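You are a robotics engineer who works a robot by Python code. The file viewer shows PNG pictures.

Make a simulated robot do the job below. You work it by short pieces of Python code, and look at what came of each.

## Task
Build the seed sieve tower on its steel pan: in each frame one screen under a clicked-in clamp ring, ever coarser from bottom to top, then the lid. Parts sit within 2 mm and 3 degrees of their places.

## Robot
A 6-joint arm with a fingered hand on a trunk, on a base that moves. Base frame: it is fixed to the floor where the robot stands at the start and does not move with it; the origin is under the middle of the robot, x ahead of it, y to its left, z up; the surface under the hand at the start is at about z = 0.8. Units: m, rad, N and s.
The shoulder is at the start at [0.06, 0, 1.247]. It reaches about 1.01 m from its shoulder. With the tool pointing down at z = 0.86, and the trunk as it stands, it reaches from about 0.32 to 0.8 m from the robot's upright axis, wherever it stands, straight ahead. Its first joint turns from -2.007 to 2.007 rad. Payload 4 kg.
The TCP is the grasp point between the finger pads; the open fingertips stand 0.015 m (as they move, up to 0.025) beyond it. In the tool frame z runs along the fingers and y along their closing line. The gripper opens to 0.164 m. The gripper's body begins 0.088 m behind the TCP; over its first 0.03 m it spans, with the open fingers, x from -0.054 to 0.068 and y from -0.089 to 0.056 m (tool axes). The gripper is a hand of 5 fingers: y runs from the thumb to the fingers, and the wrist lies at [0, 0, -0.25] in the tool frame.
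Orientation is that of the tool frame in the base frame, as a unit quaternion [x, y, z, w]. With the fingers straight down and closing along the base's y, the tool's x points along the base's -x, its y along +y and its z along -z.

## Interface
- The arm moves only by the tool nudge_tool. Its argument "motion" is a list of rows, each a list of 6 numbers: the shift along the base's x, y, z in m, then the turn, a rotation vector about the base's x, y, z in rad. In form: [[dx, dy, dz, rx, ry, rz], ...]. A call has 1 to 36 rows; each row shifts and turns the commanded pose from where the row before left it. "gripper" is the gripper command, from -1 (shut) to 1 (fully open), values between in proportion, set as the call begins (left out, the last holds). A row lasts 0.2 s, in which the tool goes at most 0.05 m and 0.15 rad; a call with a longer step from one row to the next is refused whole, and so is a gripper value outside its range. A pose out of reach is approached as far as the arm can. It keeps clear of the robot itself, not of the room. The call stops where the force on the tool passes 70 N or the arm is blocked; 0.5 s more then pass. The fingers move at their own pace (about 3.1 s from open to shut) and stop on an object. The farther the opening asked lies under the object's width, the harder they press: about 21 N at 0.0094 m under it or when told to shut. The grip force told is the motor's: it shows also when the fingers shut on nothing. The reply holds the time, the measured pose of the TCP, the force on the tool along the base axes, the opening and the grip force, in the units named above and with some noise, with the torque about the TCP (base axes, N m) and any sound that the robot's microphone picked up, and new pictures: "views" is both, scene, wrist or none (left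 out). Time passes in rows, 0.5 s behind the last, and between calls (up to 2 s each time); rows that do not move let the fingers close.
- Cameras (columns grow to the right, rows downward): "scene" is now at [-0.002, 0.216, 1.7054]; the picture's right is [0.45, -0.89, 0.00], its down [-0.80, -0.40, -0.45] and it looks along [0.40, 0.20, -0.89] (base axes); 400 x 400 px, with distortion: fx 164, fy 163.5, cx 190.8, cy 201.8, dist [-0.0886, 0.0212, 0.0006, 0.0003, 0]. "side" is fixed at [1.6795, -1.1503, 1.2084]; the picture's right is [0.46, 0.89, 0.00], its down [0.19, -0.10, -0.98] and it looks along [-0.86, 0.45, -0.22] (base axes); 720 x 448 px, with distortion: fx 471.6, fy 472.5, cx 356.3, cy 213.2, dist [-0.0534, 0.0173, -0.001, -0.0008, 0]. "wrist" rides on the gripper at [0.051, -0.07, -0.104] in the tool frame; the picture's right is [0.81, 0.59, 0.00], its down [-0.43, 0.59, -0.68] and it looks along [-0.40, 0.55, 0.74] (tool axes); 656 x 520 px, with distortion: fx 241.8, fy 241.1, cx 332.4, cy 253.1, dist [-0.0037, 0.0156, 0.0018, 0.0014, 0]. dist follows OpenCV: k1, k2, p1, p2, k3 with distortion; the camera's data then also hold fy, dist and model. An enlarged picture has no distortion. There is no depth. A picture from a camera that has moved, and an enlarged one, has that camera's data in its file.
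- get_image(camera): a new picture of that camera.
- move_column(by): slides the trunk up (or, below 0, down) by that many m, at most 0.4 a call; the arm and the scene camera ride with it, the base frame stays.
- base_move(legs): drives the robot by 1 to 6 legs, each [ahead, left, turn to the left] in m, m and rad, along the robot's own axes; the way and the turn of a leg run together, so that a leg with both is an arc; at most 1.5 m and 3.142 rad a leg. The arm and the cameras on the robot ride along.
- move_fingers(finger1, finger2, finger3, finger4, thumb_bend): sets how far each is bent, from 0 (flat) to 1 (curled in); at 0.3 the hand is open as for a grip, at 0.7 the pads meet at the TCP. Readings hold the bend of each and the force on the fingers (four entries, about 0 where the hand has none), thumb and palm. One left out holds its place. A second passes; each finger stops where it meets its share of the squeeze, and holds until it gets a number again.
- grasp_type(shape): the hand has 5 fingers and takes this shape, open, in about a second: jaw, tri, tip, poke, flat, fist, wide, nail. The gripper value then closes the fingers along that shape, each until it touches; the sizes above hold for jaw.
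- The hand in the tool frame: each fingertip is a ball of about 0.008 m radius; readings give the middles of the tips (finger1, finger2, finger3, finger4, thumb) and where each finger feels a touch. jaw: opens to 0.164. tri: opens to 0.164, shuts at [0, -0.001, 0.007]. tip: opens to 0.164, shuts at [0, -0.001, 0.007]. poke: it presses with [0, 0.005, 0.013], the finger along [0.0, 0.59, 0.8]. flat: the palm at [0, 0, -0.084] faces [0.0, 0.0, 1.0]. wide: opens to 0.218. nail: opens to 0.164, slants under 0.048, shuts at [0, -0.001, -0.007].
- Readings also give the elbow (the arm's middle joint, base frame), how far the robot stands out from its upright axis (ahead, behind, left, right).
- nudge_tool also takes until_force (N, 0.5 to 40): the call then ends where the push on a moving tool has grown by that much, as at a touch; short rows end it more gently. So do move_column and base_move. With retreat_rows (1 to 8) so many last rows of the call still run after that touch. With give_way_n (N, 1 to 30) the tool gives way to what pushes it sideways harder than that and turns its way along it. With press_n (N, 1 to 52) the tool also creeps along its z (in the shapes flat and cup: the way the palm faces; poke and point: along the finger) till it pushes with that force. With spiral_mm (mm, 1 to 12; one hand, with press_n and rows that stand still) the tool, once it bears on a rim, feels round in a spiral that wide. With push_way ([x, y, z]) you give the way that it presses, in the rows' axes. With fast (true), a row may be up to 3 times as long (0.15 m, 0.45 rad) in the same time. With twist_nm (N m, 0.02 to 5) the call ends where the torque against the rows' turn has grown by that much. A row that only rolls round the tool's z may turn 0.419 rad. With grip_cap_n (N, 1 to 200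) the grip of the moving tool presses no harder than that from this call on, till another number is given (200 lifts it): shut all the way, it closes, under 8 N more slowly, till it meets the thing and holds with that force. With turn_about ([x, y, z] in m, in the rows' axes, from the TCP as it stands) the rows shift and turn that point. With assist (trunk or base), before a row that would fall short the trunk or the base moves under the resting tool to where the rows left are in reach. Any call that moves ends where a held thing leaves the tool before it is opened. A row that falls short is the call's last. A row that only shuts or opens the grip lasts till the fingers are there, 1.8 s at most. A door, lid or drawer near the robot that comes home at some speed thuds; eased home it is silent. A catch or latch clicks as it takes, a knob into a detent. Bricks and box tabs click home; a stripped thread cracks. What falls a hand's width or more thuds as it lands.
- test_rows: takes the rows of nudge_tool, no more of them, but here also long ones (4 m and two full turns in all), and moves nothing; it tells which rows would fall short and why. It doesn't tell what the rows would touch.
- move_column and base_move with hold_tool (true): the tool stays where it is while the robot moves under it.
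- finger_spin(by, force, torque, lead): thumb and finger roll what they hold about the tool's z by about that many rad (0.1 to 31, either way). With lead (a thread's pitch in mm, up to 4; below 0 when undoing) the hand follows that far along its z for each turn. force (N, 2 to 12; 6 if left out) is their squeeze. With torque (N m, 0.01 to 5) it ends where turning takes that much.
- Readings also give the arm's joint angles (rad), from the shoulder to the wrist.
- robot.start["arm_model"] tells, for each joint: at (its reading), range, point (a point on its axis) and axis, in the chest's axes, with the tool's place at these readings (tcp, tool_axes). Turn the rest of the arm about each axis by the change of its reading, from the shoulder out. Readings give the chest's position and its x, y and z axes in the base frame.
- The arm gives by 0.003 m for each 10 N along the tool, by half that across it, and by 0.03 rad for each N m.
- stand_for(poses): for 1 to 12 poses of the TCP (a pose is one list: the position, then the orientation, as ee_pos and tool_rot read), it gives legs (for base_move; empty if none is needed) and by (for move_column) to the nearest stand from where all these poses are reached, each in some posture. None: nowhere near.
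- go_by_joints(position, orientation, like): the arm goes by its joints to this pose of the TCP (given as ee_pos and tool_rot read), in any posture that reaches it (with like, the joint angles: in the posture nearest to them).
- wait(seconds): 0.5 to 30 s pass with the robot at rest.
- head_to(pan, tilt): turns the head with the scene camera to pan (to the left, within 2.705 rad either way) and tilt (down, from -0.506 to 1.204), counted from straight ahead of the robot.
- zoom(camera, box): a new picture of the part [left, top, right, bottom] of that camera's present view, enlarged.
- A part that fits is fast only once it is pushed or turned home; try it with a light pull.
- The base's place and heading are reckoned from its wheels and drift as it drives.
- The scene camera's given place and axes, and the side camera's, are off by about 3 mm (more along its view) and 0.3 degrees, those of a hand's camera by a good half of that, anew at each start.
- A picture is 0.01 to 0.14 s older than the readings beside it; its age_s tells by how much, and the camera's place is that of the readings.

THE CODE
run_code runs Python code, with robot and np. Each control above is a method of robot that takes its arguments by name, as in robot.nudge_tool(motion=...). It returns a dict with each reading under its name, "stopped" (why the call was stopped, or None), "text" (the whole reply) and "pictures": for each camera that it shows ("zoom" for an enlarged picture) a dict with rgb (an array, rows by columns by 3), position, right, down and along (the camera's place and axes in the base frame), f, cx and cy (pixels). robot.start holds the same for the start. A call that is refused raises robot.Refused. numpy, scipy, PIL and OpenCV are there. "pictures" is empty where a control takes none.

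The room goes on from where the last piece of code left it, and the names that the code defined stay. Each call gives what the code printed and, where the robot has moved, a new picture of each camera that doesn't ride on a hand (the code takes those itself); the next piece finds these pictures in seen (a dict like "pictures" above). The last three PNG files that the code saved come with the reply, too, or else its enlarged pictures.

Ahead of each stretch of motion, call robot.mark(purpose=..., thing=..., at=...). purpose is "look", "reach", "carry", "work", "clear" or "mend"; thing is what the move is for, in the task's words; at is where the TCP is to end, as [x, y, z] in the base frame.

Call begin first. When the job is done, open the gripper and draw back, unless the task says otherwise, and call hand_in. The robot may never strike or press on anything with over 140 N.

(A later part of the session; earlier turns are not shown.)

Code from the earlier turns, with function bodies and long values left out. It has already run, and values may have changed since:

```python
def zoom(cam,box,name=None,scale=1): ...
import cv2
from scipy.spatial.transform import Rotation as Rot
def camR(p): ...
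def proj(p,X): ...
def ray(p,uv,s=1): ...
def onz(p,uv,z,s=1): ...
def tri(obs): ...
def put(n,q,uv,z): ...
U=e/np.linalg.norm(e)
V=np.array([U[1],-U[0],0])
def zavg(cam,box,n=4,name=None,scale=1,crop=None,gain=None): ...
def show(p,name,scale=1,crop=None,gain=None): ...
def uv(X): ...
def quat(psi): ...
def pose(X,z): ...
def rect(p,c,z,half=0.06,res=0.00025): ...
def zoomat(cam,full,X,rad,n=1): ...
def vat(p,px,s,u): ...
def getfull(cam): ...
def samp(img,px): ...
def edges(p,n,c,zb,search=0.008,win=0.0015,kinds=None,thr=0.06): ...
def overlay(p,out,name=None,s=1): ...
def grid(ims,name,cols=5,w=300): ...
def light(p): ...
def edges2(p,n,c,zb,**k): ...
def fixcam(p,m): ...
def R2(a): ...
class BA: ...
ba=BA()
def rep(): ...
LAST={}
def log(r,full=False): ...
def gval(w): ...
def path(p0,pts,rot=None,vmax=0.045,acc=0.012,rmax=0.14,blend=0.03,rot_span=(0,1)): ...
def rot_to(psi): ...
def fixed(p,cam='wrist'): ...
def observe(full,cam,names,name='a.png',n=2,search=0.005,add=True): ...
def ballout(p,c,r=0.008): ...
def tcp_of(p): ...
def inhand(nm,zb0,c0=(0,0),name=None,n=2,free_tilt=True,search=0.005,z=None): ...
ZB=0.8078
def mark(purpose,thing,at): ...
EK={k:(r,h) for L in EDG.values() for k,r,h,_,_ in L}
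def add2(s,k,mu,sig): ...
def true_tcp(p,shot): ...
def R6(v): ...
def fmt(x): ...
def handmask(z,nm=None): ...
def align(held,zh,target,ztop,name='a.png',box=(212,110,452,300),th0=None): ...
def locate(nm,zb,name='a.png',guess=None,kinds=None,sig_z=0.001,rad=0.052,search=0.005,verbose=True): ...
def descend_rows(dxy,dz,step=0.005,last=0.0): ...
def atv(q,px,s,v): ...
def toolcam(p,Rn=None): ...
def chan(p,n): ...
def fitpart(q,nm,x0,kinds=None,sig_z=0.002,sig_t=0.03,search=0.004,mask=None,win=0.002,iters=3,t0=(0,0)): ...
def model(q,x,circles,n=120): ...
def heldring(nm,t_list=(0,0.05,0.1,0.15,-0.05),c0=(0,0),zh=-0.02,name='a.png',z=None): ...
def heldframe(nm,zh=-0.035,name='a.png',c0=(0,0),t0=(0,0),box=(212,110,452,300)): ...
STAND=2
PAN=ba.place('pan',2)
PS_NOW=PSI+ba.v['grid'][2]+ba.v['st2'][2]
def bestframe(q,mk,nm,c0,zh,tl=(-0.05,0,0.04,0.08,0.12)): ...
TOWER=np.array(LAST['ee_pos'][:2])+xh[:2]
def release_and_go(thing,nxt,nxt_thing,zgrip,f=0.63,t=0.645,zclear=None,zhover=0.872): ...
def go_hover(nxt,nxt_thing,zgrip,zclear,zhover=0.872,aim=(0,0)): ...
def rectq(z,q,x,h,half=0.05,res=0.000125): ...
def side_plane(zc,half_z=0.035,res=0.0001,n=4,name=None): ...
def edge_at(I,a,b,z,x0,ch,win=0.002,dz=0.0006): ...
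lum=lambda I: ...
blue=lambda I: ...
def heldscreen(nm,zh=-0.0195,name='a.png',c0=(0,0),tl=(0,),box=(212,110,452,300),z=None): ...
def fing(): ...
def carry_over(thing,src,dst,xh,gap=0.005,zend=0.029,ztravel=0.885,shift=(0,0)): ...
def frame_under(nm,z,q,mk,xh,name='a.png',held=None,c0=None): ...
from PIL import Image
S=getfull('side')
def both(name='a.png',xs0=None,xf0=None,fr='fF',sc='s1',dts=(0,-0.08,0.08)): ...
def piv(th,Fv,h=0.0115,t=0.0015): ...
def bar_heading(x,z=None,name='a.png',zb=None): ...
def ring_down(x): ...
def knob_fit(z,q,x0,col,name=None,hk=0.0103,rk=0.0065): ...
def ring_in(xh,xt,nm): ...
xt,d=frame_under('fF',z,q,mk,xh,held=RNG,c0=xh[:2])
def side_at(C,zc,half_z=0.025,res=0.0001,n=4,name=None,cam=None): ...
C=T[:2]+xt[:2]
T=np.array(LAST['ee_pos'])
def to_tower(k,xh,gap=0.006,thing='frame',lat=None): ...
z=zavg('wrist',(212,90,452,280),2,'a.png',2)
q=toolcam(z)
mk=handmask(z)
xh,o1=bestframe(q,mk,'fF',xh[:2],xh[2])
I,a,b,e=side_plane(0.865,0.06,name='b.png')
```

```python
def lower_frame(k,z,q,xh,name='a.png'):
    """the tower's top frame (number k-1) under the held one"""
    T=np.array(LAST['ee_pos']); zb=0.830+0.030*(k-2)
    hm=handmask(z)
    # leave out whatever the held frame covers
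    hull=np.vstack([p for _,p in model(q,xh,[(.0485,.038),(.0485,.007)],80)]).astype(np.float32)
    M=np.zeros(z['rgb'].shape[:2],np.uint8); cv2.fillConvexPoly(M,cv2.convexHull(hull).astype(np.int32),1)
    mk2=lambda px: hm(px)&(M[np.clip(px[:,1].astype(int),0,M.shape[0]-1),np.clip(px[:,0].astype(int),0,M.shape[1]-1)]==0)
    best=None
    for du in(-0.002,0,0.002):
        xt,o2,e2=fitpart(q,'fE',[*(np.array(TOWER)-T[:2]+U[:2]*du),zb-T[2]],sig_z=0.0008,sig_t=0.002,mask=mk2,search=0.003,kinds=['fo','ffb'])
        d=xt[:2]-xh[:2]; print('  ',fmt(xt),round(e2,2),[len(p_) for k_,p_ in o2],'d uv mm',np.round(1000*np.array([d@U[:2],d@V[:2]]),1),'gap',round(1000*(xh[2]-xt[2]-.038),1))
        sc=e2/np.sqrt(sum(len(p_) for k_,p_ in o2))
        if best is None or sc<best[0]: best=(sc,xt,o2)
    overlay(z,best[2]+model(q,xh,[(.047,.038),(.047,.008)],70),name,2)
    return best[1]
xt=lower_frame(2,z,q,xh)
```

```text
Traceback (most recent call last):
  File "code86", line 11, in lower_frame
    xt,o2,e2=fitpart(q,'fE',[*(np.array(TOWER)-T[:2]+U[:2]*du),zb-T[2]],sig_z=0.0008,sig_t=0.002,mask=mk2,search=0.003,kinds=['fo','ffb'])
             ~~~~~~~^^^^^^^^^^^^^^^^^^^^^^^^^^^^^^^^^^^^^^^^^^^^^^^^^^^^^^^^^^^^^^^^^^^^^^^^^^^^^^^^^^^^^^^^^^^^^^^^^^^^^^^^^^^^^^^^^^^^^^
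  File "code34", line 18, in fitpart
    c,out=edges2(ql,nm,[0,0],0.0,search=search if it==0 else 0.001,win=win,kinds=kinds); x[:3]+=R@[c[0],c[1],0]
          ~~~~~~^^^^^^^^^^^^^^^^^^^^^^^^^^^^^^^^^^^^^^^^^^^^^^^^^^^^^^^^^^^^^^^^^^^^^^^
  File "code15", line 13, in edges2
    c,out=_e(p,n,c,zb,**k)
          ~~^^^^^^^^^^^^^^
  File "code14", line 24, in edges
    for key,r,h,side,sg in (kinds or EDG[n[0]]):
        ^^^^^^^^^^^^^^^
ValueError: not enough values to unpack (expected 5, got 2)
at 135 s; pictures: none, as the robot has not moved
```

```python
KLOW=[('fo',.047,.038,'near',1),('ffb',.047,.008,'near',1)]
def lower_frame(k,z,q,xh,name='a.png'):
    T=np.array(LAST['ee_pos']); zb=0.830+0.030*(k-2)
    hm=handmask(z)
    hull=np.vstack([p for _,p in model(q,xh,[(.0483,.038),(.0483,.007)],80)]).astype(np.float32)
    M=np.zeros(z['rgb'].shape[:2],np.uint8); cv2.fillConvexPoly(M,cv2.convexHull(hull).astype(np.int32),1)
    mk2=lambda px: hm(px)&(M[np.clip(px[:,1].astype(int),0,M.shape[0]-1),np.clip(px[:,0].astype(int),0,M.shape[1]-1)]==0)
    best=None
    for du in(-0.002,0,0.002):
        xt,o2,e2=fitpart(q,'fE',[*(np.array(TOWER)-T[:2]+U[:2]*du),zb-T[2]],sig_z=0.0008,sig_t=0.002,mask=mk2,search=0.003,kinds=KLOW)
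        d=xt[:2]-xh[:2]; print('  ',fmt(xt),round(e2,2),[len(p_) for k_,p_ in o2],'d uv mm',np.round(1000*np.array([d@U[:2],d@V[:2]]),1),'gap',round(1000*(xh[2]-xt[2]-.038),1))
        sc=e2/np.sqrt(sum(len(p_) for k_,p_ in o2))
        if best is None or sc<best[0]: best=(sc,xt,o2)
    overlay(z,best[2]+model(q,xh,[(.047,.038),(.047,.008)],70),name,2)
    return best[1]
xt=lower_frame(2,z,q,xh)
```

```text
u,v,z mm [  3.8   1.9 -79.1] tilt deg [-0.1 -0. ] 0.5 [26, 32] d uv mm [2.6 1. ] gap 6.7
   u,v,z mm [  3.8   1.9 -79.1] tilt deg [-0.1 -0. ] 0.5 [26, 32] d uv mm [2.6 1. ] gap 6.7
   u,v,z mm [  3.8   1.9 -79.1] tilt deg [-0.1 -0. ] 0.5 [26, 32] d uv mm [2.6 1. ] gap 6.7
at 135 s; pictures: a.png
```

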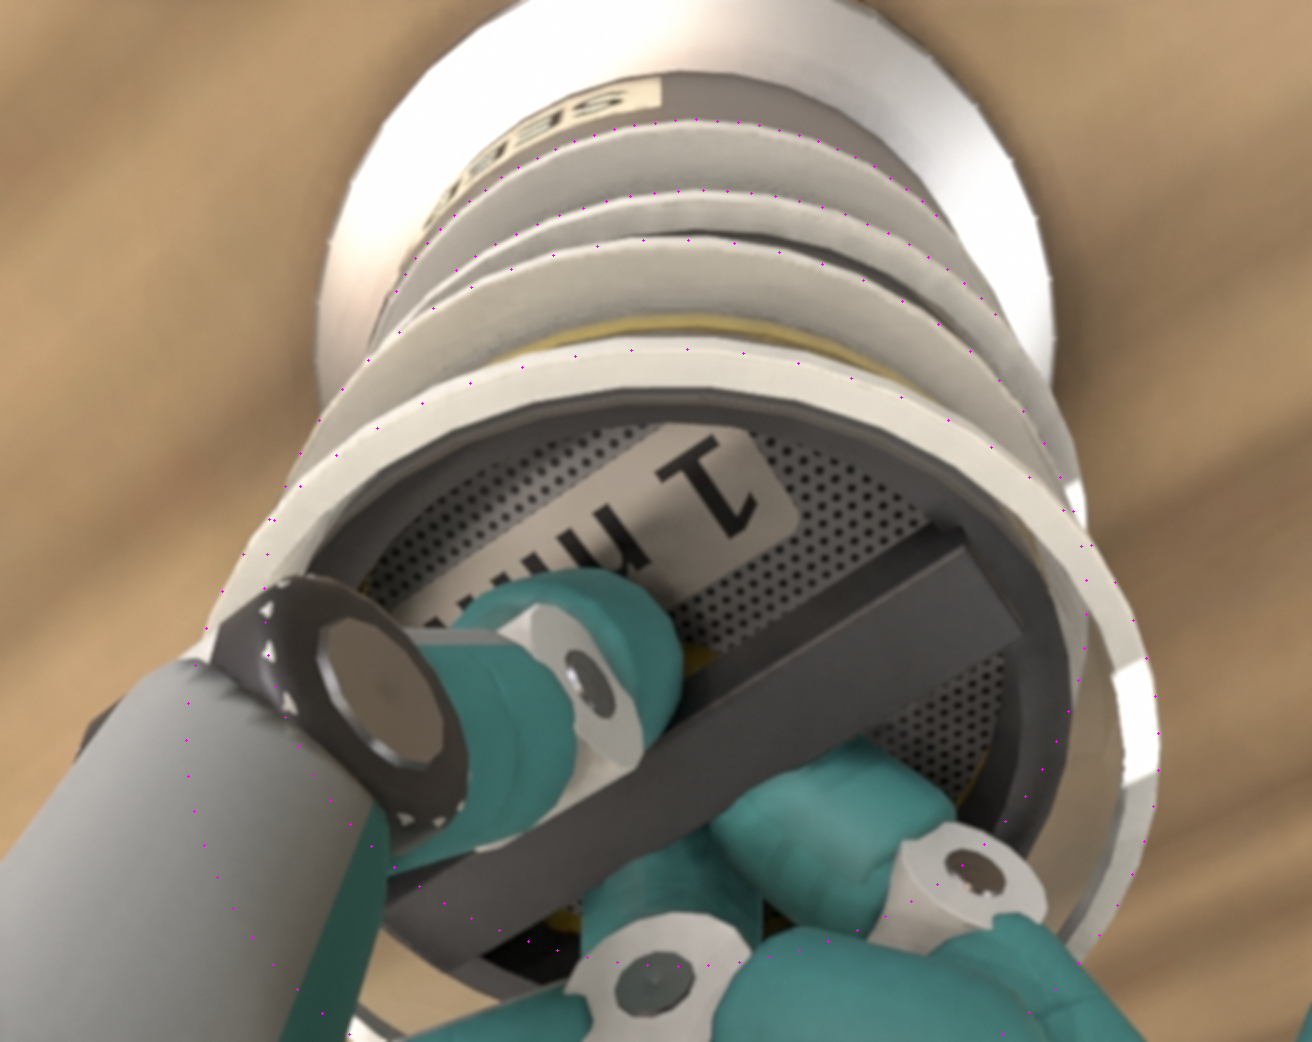

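```python
EK['fob']=(0.047,0.036); KLOW=[('fob',.047,.036,'near',1),('ffb',.047,.008,'near',1)]
def frame_down(k,xh,d,force=12):
    T=np.array(LAST['ee_pos']); zend=0.830+0.030*(k-1)-xh[2]
    mark('carry','frame',[*(T[:2]+d),zend])
    rows=[R6([*(d*0.6),-0.001]),R6([*(d*0.4),-0.002])]; rem=zend-T[2]+0.003+0.002; n=int(np.ceil(-rem/0.004))
    rows+=[R6([0,0,rem/n])]*n+[R6([0,0,-0.002])]*5
    log(robot.nudge_tool(motion=rows,until_force=force)); fing(); print('expected z',round(zend,4))
frame_down(2,xh,(U*0.0026+V*0.0012)[:2])
I,a,b,e=side_plane(0.865,0.06,name='b.png')
```

```text
t: 137.6 | ee_pos: [0.7005, 0.0078, 0.8959] | force: [-1.5, 1.0, 2.6] | ft_torque: [-0.03, 0.03, 0.0] | grip_width: 0.1026 | grip_force: 13.5 | finger forces: [0.0, 7.3, 7.1, 0.0, 12.6, 0.0] | touch: [-, [0.0064, 0.0083, 0.0058], [-0.0061, 0.0085, 0.0056], -, [-0.0004, -0.0051, 0.008]] | joints allow a turn about the tool's z of: [4.014, -1.92] | stopped in row 10: the force on the tool changed by as much as was asked; the commanded pose now lies on the row's line, as far along as the tool got
  bend [0.0, 0.67, 0.67, 1.0, 0.7] tips [[0.008, 0.0122, 0.0063], [-0.0058, 0.0121, 0.006], [-0.0004, -0.0101, 0.0072]]
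expected z 0.8944
at 138 s; pictures: scene, side, b.png
```

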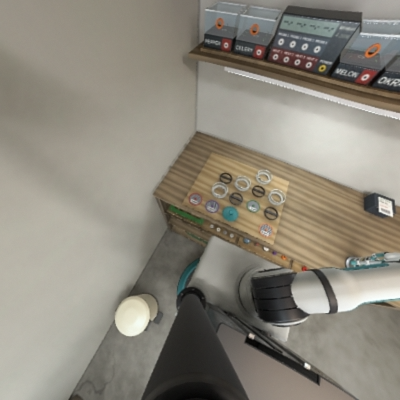

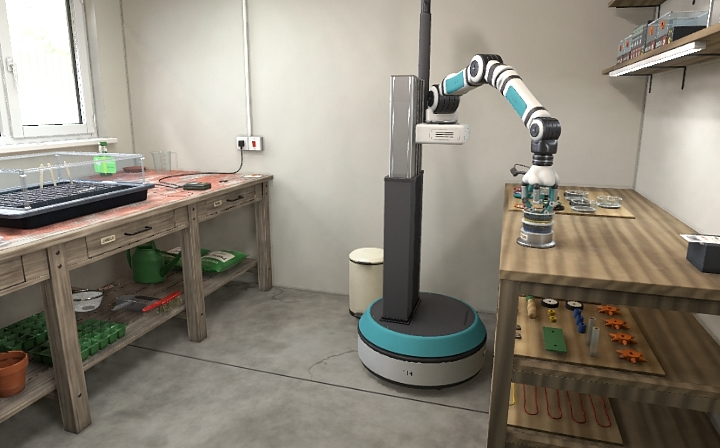

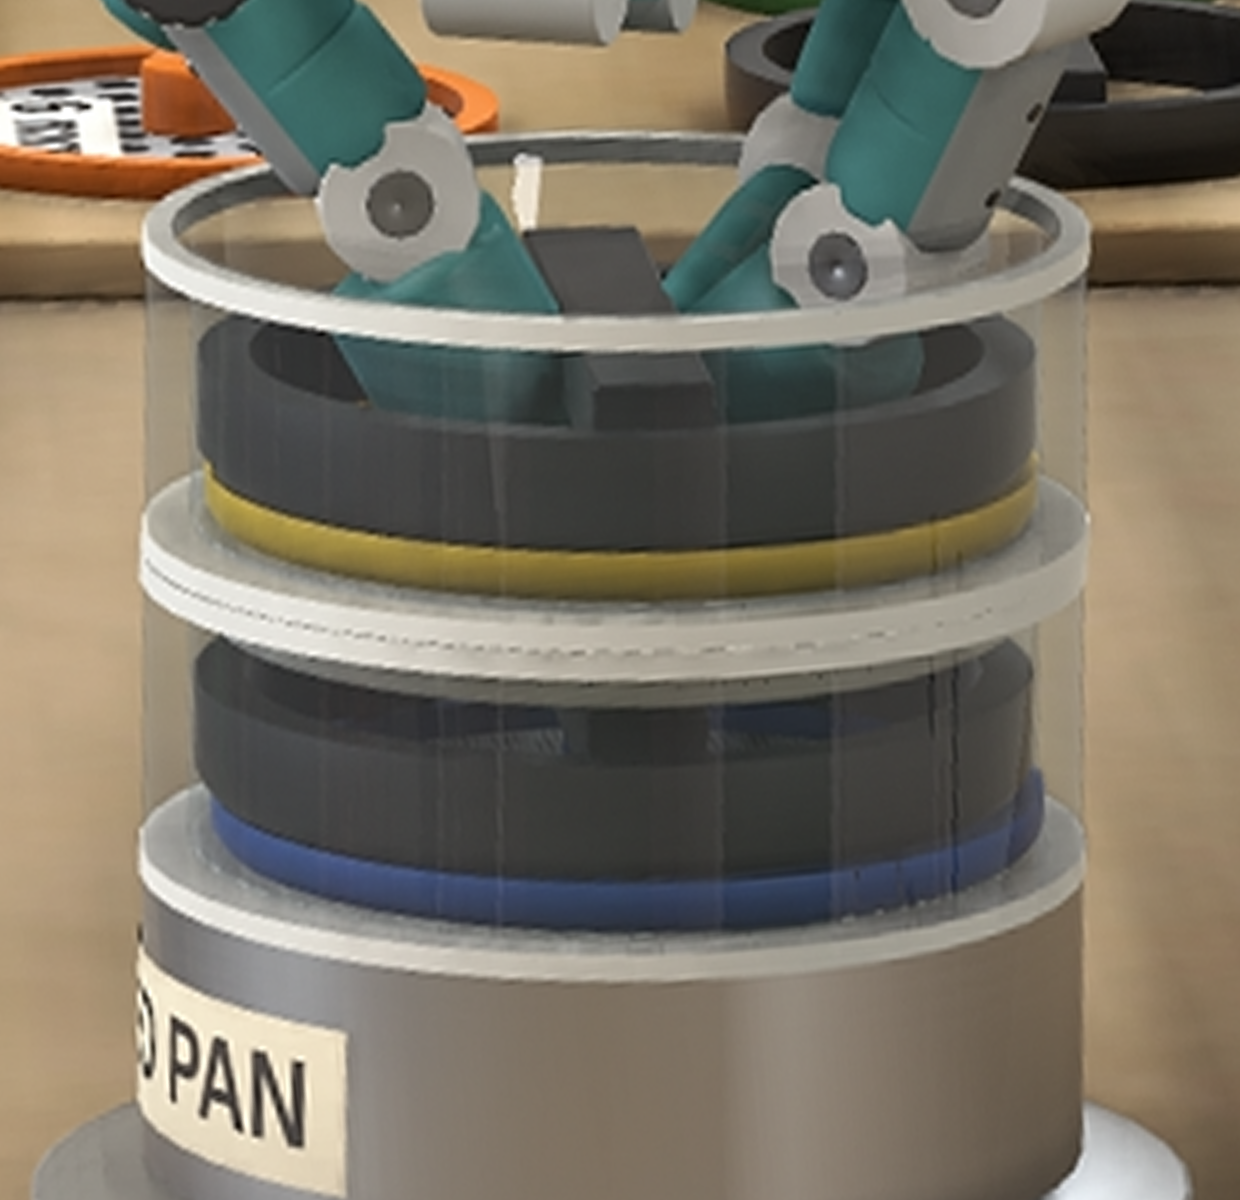

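```python
def leave_to(nxt,thing,zgrip,zclear,az=0.0,zhover=0.872,gripper=None,aim=(0,0),cap=None):
    now=np.array(LAST['ee_pos']); c=ba.place(nxt,STAND)-np.array(aim)
    mark('reach',thing,[*c,zgrip])
    far=np.linalg.norm(c-now[:2]); dirv=(c-now[:2])/far
    pts=[[*now[:2],zclear+0.012]]
    if far>0.4 and zclear>0.9: pts+=[[*(now[:2]+dirv*0.2),zclear+0.012]]
    pts+=[[*c,zhover+0.018],[*c,zhover]] if far>0.3 else [[*c,zhover]]
    rows=path(now,pts,rot=rot_to(PS_NOW-az),acc=0.009,vmax=0.048,blend=0.014,rot_span=(0.12,0.92))
    t=robot.test_rows(motion=rows)['text'].split('\n')[0]; print(len(rows),t); assert t.startswith('every')
    kw={}
    if gripper is not None: kw['gripper']=gripper
    if cap is not None: kw['grip_cap_n']=cap
    log(robot.nudge_tool(motion=rows,**kw)); print(LAST['shape'],LAST['bend'],LAST['fingertips'])
ok=release_and_go('frame',None,None,None,f=0.645,t=0.645)
I,a,b,e=side_plane(0.865,0.06,name='b.png')
print(Rot.from_quat(quat(PS_NOW-0.4)).as_matrix()[:,0]@np.c_[U,V])
```

```text
t: 138.8 | ee_pos: [0.6983, 0.0051, 0.8966] | force: [-1.6, 0.2, 3.4] | mean force: [-0.74, 0.06, 2.23] | ft_torque: [0.01, 0.01, 0.02] | grip_width: 0.1007 | grip_force: 4.1 | finger forces: [0.0, 2.1, 3.3, 0.1, 3.3, 0.0] | touch: [-, [0.0271, 0.0381, -0.0063], [-0.0258, 0.0373, -0.0062], -, [-0.0008, -0.0398, -0.0059]]
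[0.0, 0.64, 0.64, 1.0, 0.64] [[0.1131, -0.0372, -0.0106], [0.0129, 0.0177, 0.0056], [-0.01, 0.0177, 0.0061], [0.0202, 0.0055, -0.0464], [-0.0001, -0.0221, 0.0069]]
STILL TOUCHING
[0.9253 0.3791]
at 139 s; pictures: scene, side, b.png
```

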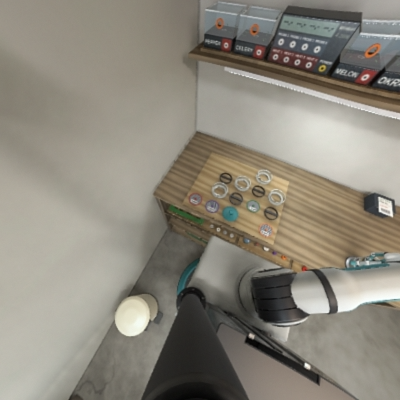

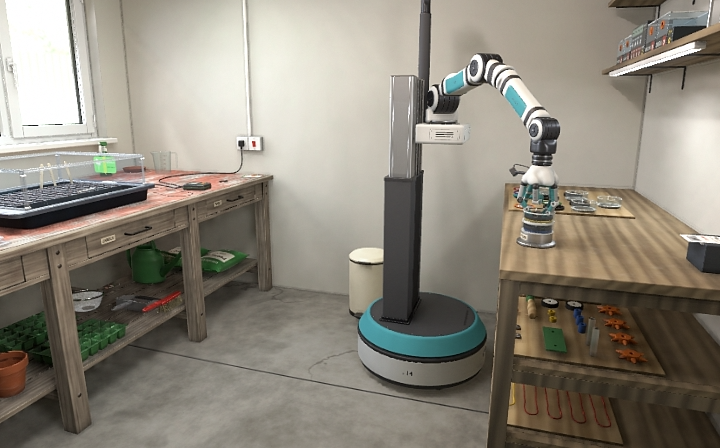

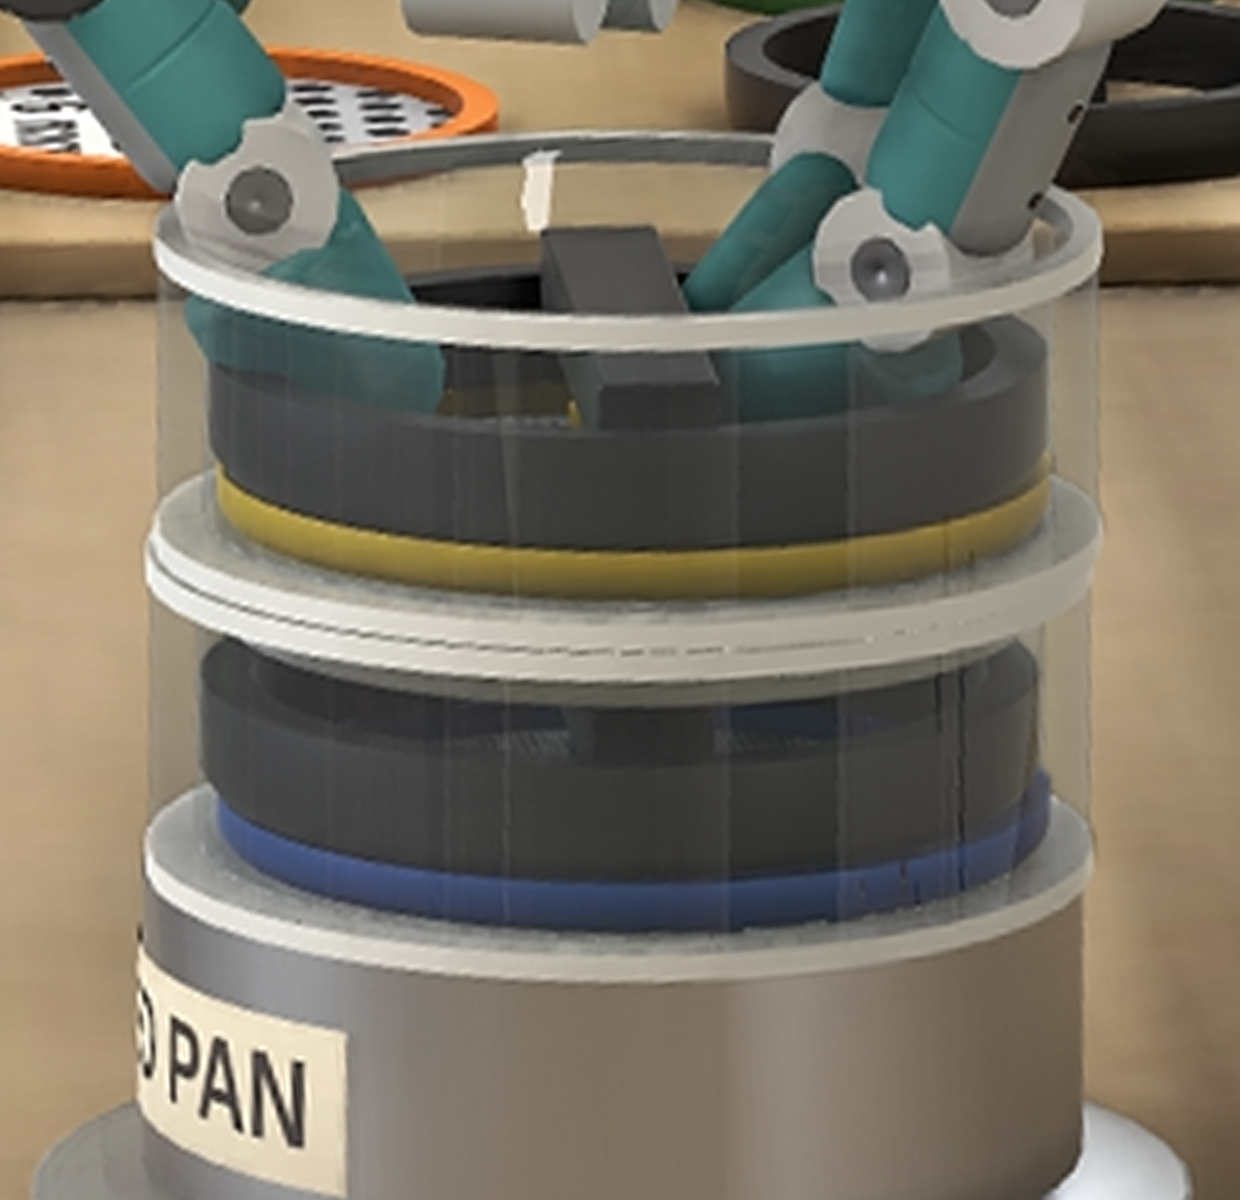

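```python
def tower_read(k,name='b.png',n=4):
    """left and right edges of the pan and of each frame's flange, in the side view (mm along V)"""
    zc=0.835+0.015*k; I,a,b,e=side_plane(zc,0.03+0.015*k+0.005,name=name,n=n)
    g=lambda A:A[...,2]; out=[]
    for z0,nm in [(0.830,'pan')]+[(0.830+0.030*j+0.009,'f%d'%(j+1)) for j in range(k)]+[(0.830+0.030*(k-1)+0.037,'top rim')]:
        l=edge_at(I,a,b,z0+ZOFF,-0.047,g,win=0.003); r=edge_at(I,a,b,z0+ZOFF,0.047,g,win=0.003); out.append((nm,round(500*(l+r),2),round(1000*(r-l),1)))
    print(out); return I,a,b
ZOFF=0.0
mark('mend','frame',LAST['ee_pos'])
log(robot.move_fingers(finger2=0.66,finger3=0.66)); fing()
I,a,b=tower_read(2)
```

```text
t: 140.1 | ee_pos: [0.6982, 0.0058, 0.8955] | force: [-1.2, 0.9, 1.0] | mean force: [0.68, 0.84, 1.4] | ft_torque: [0.0, -0.02, 0.03] | grip_width: 0.1008 | grip_force: 1.2 | finger forces: [0.0, 0.8, 1.6, 0.0, 0.0, 0.1] | touch: [-, [0.0099, 0.0083, 0.006], [-0.0251, 0.037, -0.0068], -, -]
  bend [0.0, 0.65, 0.65, 1.0, 0.64] tips [[0.0113, 0.0152, 0.0066], [-0.0089, 0.0157, 0.006], [-0.0001, -0.0221, 0.0069]]
[('pan', np.float64(-0.65), np.float64(93.8)), ('f1', np.float64(-1.05), np.float64(94.6)), ('f2', np.float64(-0.95), np.float64(94.8)), ('top rim', np.float64(-0.5), np.float64(92.7))]
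at 140 s; pictures: scene, side, b.png
```

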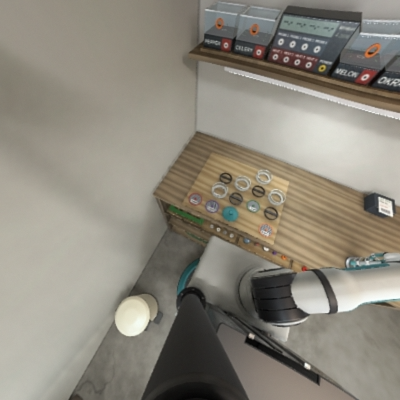

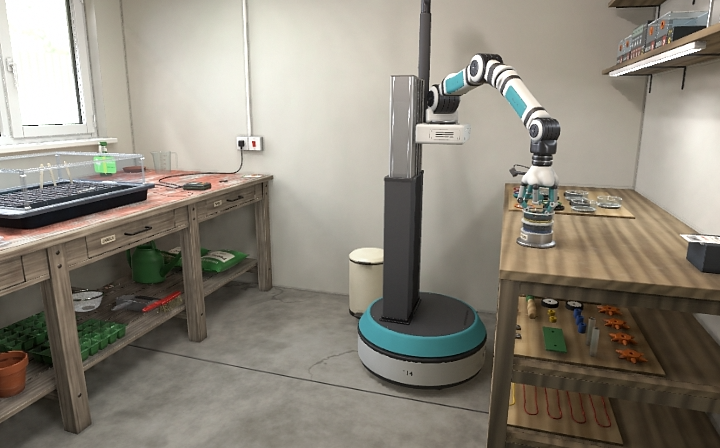

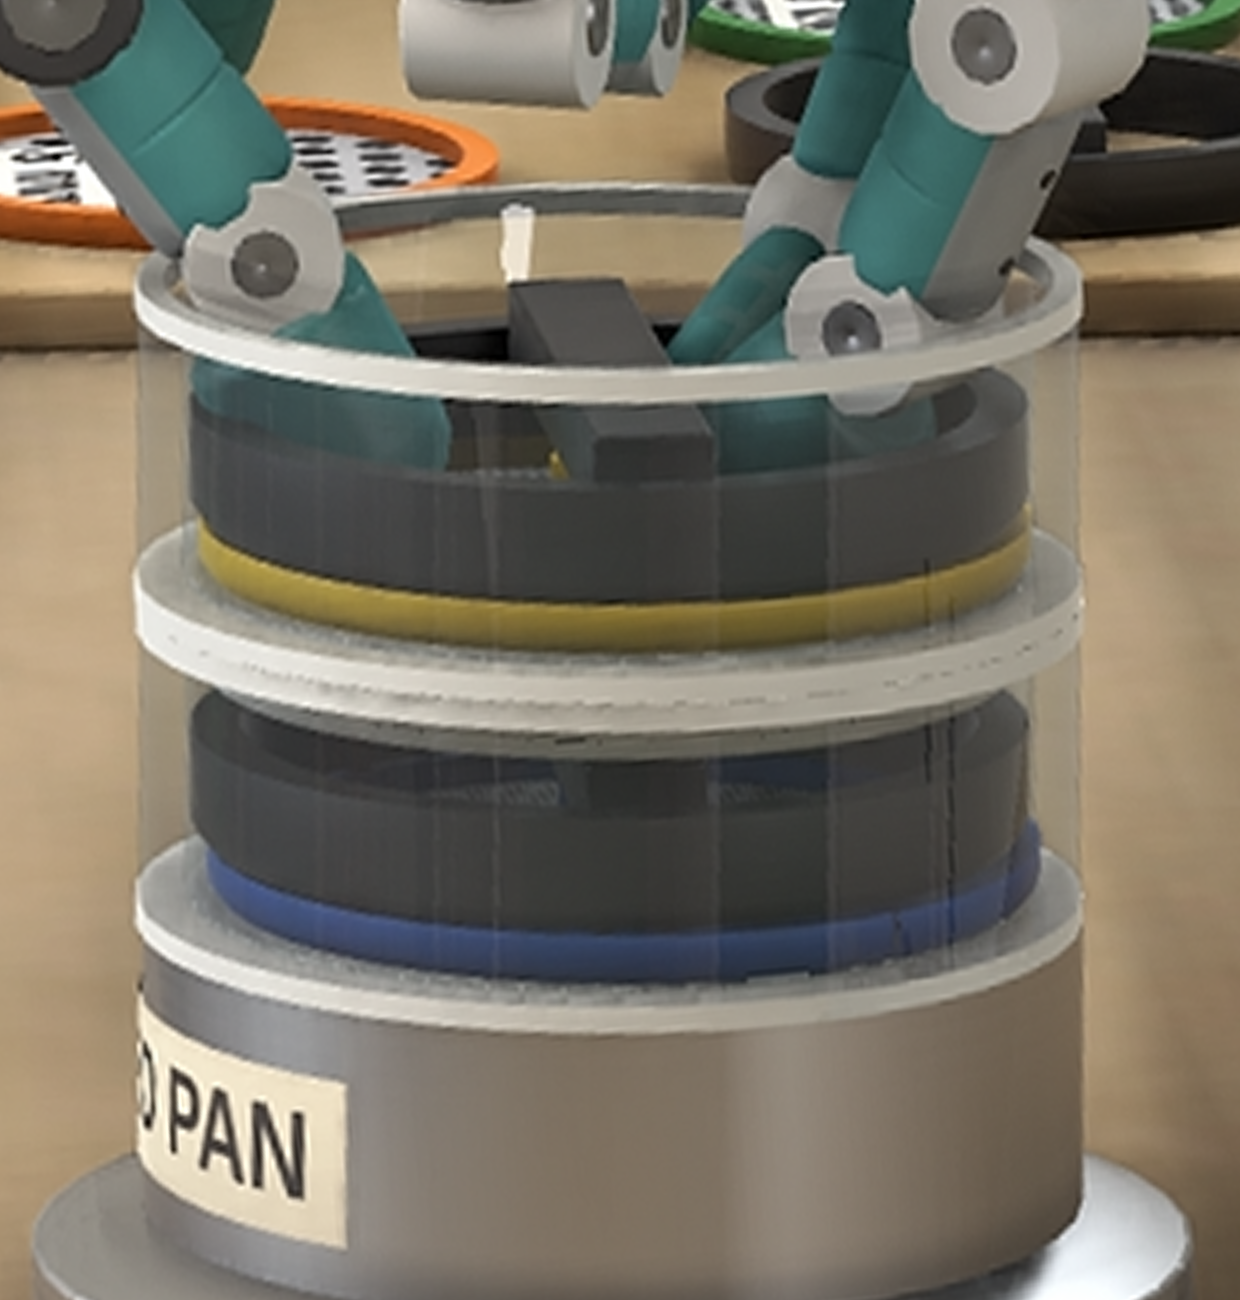

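```python
T=np.array(LAST['ee_pos'])
mark('clear','frame',T+[0,0,0.022])
log(robot.nudge_tool(motion=[R6(U*0.0008+V*0.0002+[0,0,0.001]),R6(U*0.0005+V*0.0005+[0,0,0.002]),R6(V*0.0004+[0,0,0.004]),R6([0,0,0.007]),R6([0,0,0.008])])); fing()
I,a,b=tower_read(2)
```

```text
t: 141.4 | ee_pos: [0.7002, 0.0078, 0.8986] | force: [-0.2, 0.9, -0.5] | ft_torque: [-0.01, 0.01, -0.01] | grip_width: 0.1006 | grip_force: 0.0 | finger forces: [0.1, 0.1, 0.0, 0.1, 0.1, 0.0] | joints allow a turn about the tool's z of: [4.014, -1.92] | stopped in row 4: the held thing left the tool; the commanded pose is now the measured one
  bend [0.0, 0.66, 0.65, 1.0, 0.64] tips [[0.0101, 0.0135, 0.0071], [-0.0104, 0.0142, 0.0075], [-0.0001, -0.0218, 0.0071]]
[('pan', np.float64(-0.65), np.float64(93.8)), ('f1', np.float64(-1.3), np.float64(94.9)), ('f2', np.float64(-1.6), np.float64(94.3)), ('top rim', np.float64(-1.05), np.float64(92.6))]
at 141 s; pictures: scene, side, b.png
```

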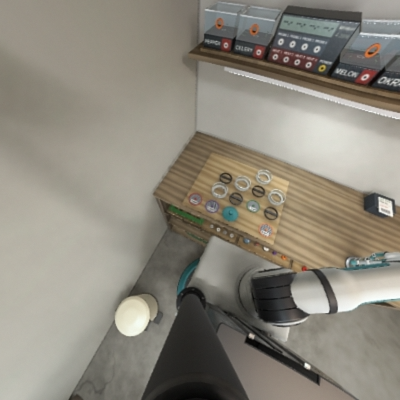

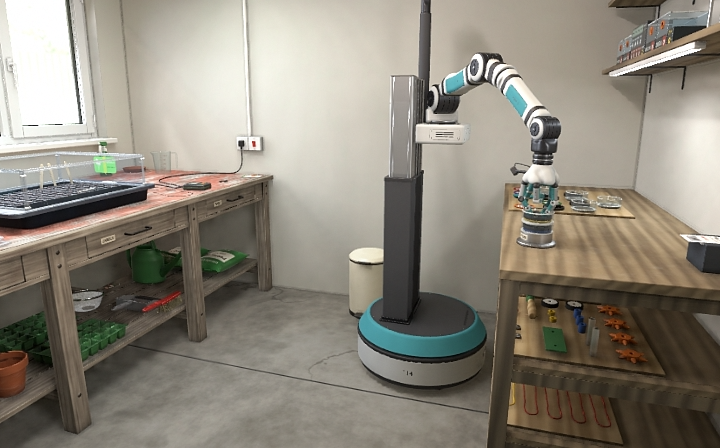

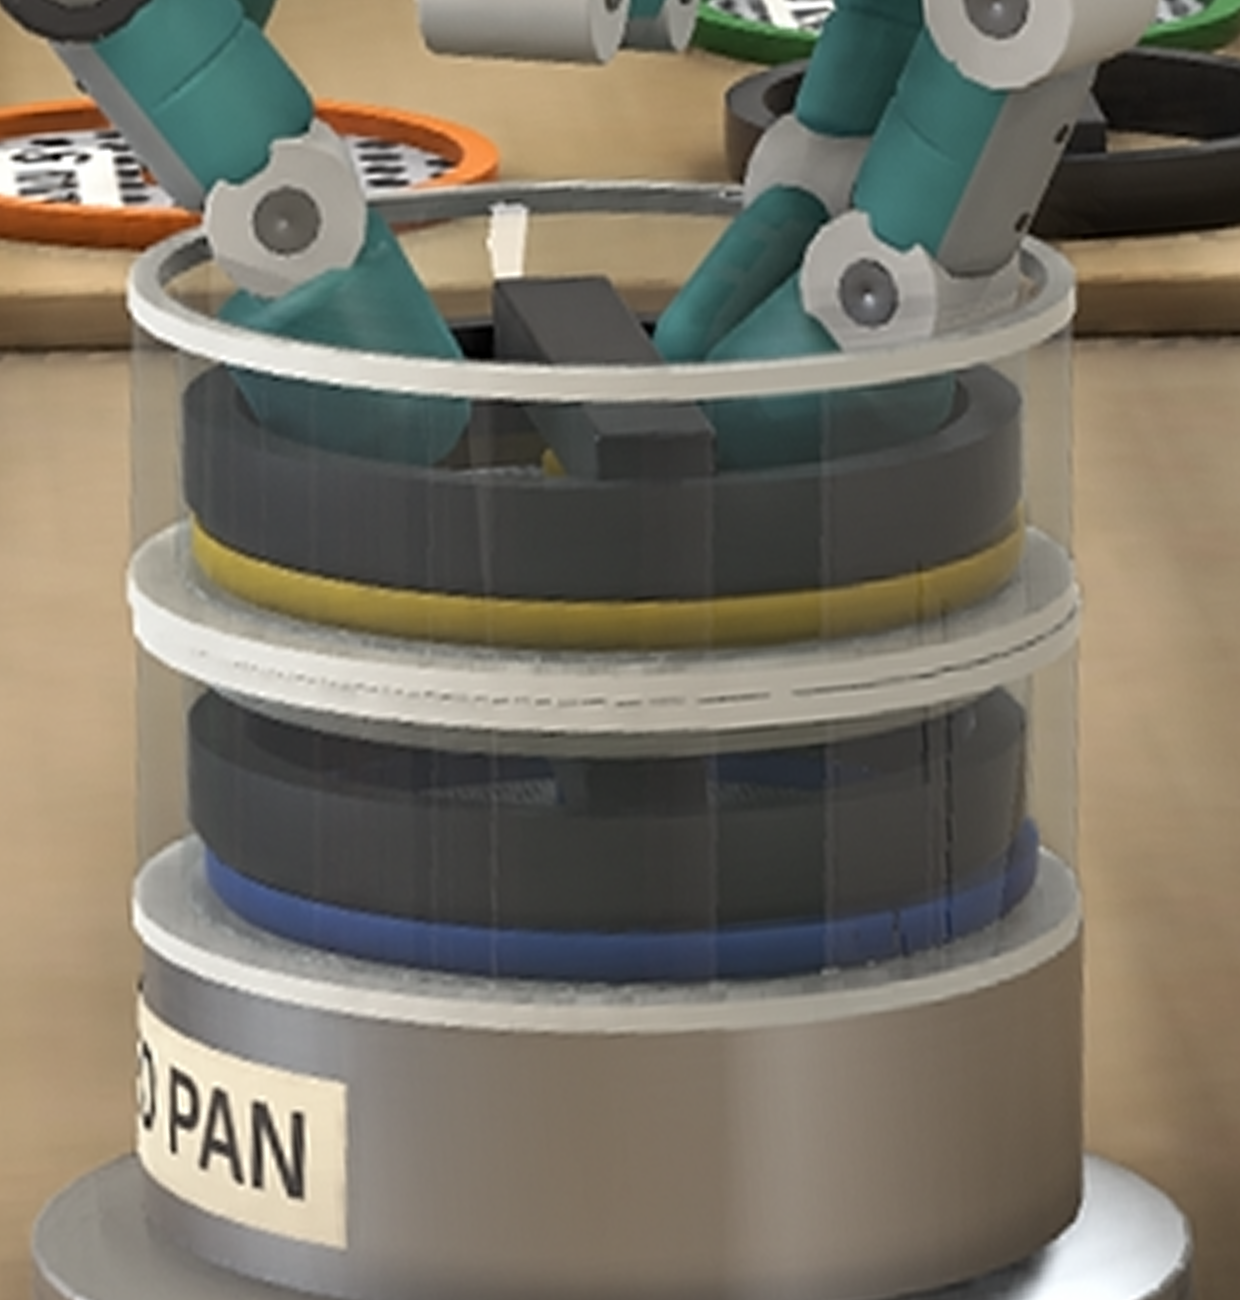

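```python
leave_to('s2','2 mm screen',0.8256,0.925,az=np.radians(25),gripper=gval(0.022),cap=10)
if not LAST['stopped']: x=locate('s2',ZB)
```

```text
26 every row is in reach
t: 147.9 | ee_pos: [-0.0028, 0.6822, 0.8709] | force: [0.4, -0.1, 0.2] | ft_torque: [0.03, -0.01, -0.01] | grip_width: 0.0224 | grip_force: 0.1 | finger forces: [0.1, 0.0, 0.0, 0.0, 0.0, 0.0] | joints allow a turn about the tool's z of: [1.745, -4.189]
tri [0.0, 0.64, 0.64, 0.0, 0.64] [[0.1131, -0.0372, -0.0106], [0.011, 0.0162, 0.0066], [-0.0103, 0.0152, 0.0072], [-0.1118, -0.0357, -0.0099], [-0.0007, -0.0198, 0.0063]]
s2 from TCP u,v,z mm [  2.2  -2.4 -63.4] tilt deg [-0.  0.] 0.44 [('so', 52), ('si', 40), ('sob', 38)] | against plan uv [ 2.4 -1.9]
at 148 s; pictures: scene, side, a.png
```

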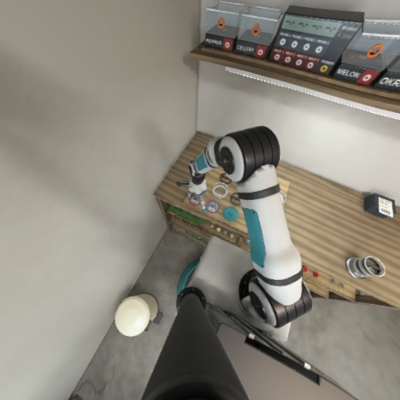

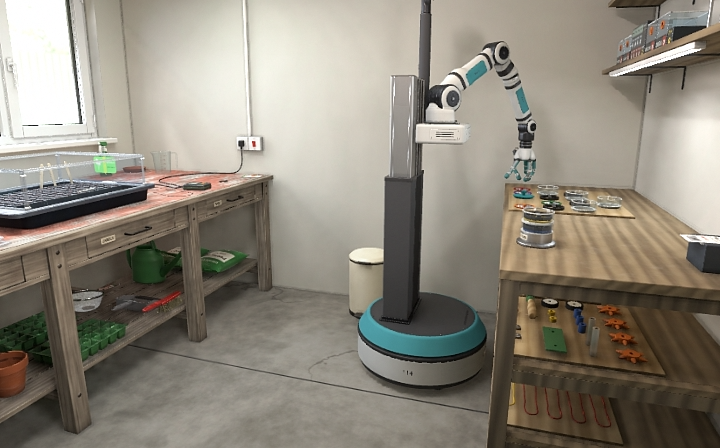

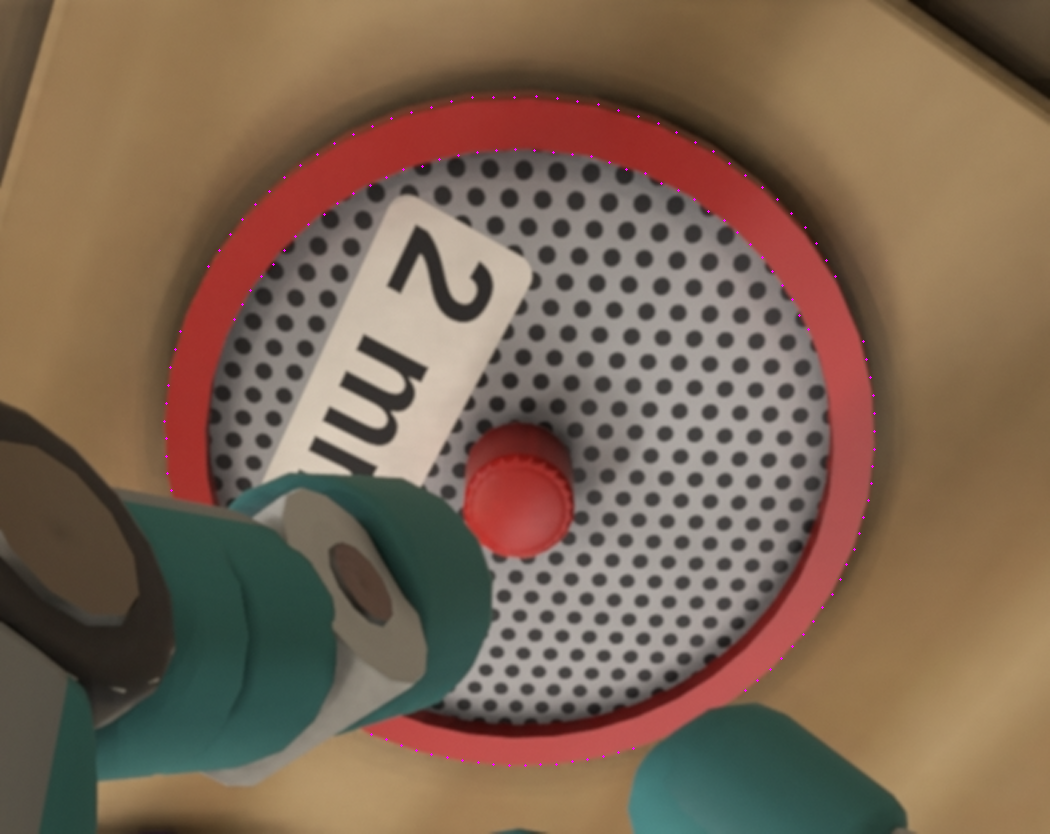

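```python
def screen_down(x,thing,op=0.030):
    T=np.array(LAST['ee_pos']); d=x[:2]; dz=x[2]+0.0178
    mark('reach',thing,T+[*d,dz])
    rows=path(T,[T+[*d,dz*0.45],T+[*d,dz+0.007]],acc=0.003,vmax=0.012,blend=0.008)
    log(robot.nudge_tool(motion=rows,gripper=gval(op)))
    xh,z,q,mk=heldscreen(thing_nm,zh=-0.0248,name='a.png')
    return xh
thing_nm='s2'
xh=screen_down(x,'2 mm screen')
```

```text
t: 149.7 | ee_pos: [-0.0069, 0.6813, 0.8323] | force: [0.2, 0.0, 0.2] | ft_torque: [0.03, -0.02, 0.01] | grip_width: 0.0279 | grip_force: 0.1 | finger forces: [0.1, 0.0, 0.0, 0.0, 0.0, 0.1] | joints allow a turn about the tool's z of: [1.745, -4.189]
s2 held u,v,z mm [ -4.2  -2.1 -24.8] tilt deg [-0.  0.] 0.0 [1]
at 150 s; pictures: scene, side, a.png
```

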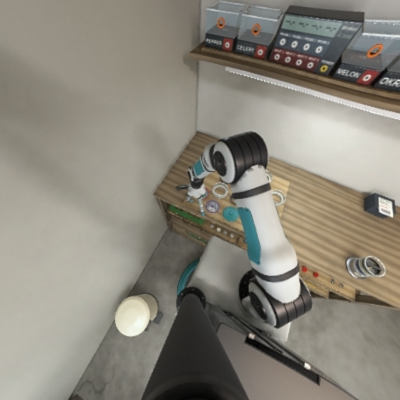

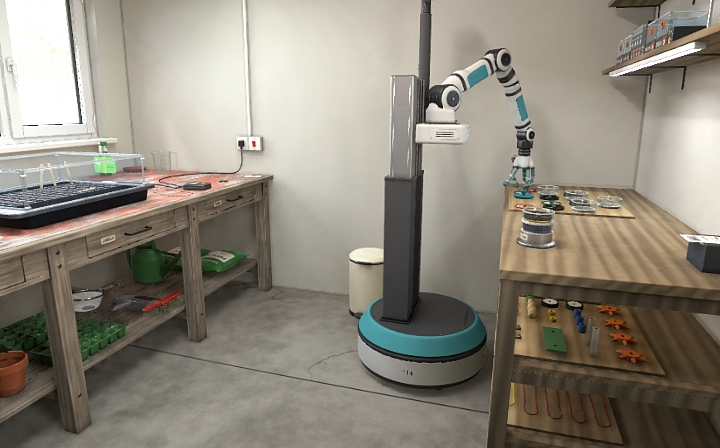

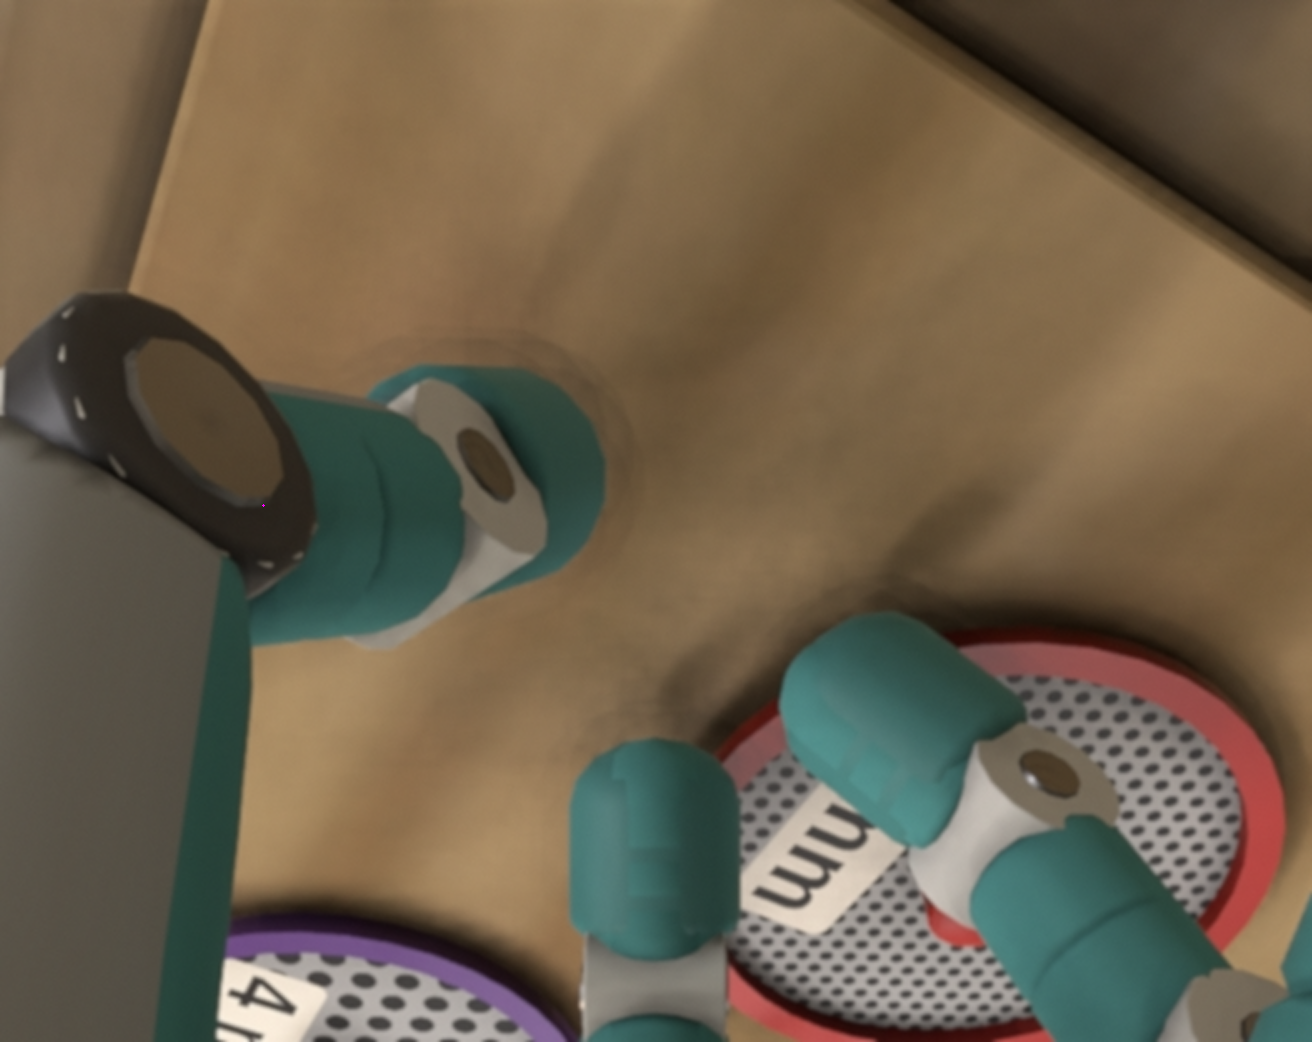

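```python
print(LAST['text'])
W=getfull('wrist'); show(W,'a.png',2)
SC=getfull('scene'); zc=zoomat('scene',SC,[*ba.place('s2',2),ZB+0.02],0.16,3); show(zc,'b.png',2.6)
zs=zoomat('side',S,[*ba.place('s2',2),ZB+0.03],0.14,3); show(zs,'c.png',1.8)
```

```text
t: 149.7
ee_pos: [-0.0069, 0.6813, 0.8323]
tool_rot: [0.574, 0.819, -0.001, 0.002]
force: [0.2, 0.0, 0.2]
ft_torque: [0.03, -0.02, 0.01]
grip_width: 0.0279
grip_force: 0.1
shape: tri
bend: [0.0, 0.63, 0.63, 0.0, 0.63]
finger forces: [0.1, 0.0, 0.0, 0.0, 0.0, 0.1]
fingertips: [[0.1131, -0.0372, -0.0106], [0.0128, 0.0193, 0.0069], [-0.0128, 0.0179, 0.0074], [-0.1118, -0.0357, -0.0099], [0.0006, -0.0224, 0.007]]
joint angles: [-0.833, 0.942, 0.0, 1.712, -0.002, 0.49, 1.276]
elbow: [0.0043, 0.4546, 1.4198]
joints allow a turn about the tool's z of: [1.745, -4.189]
trunk travel left (down, up): [-0.775, 0.215]
robot x, y, heading: [-0.0274, 0.1001, 0.783]
stands out: [0.485, 0.336, 0.525, 0.309]
chest position: [-0.0251, 0.1094, 1.2466]
chest axes: [[0.7073, 0.707, -0.0012], [-0.707, 0.7073, -0.0026], [-0.001, 0.0027, 1.0]]
head pan, tilt: [0.463, 1.107]
at 150 s; pictures: a.png, b.png, c.png
```

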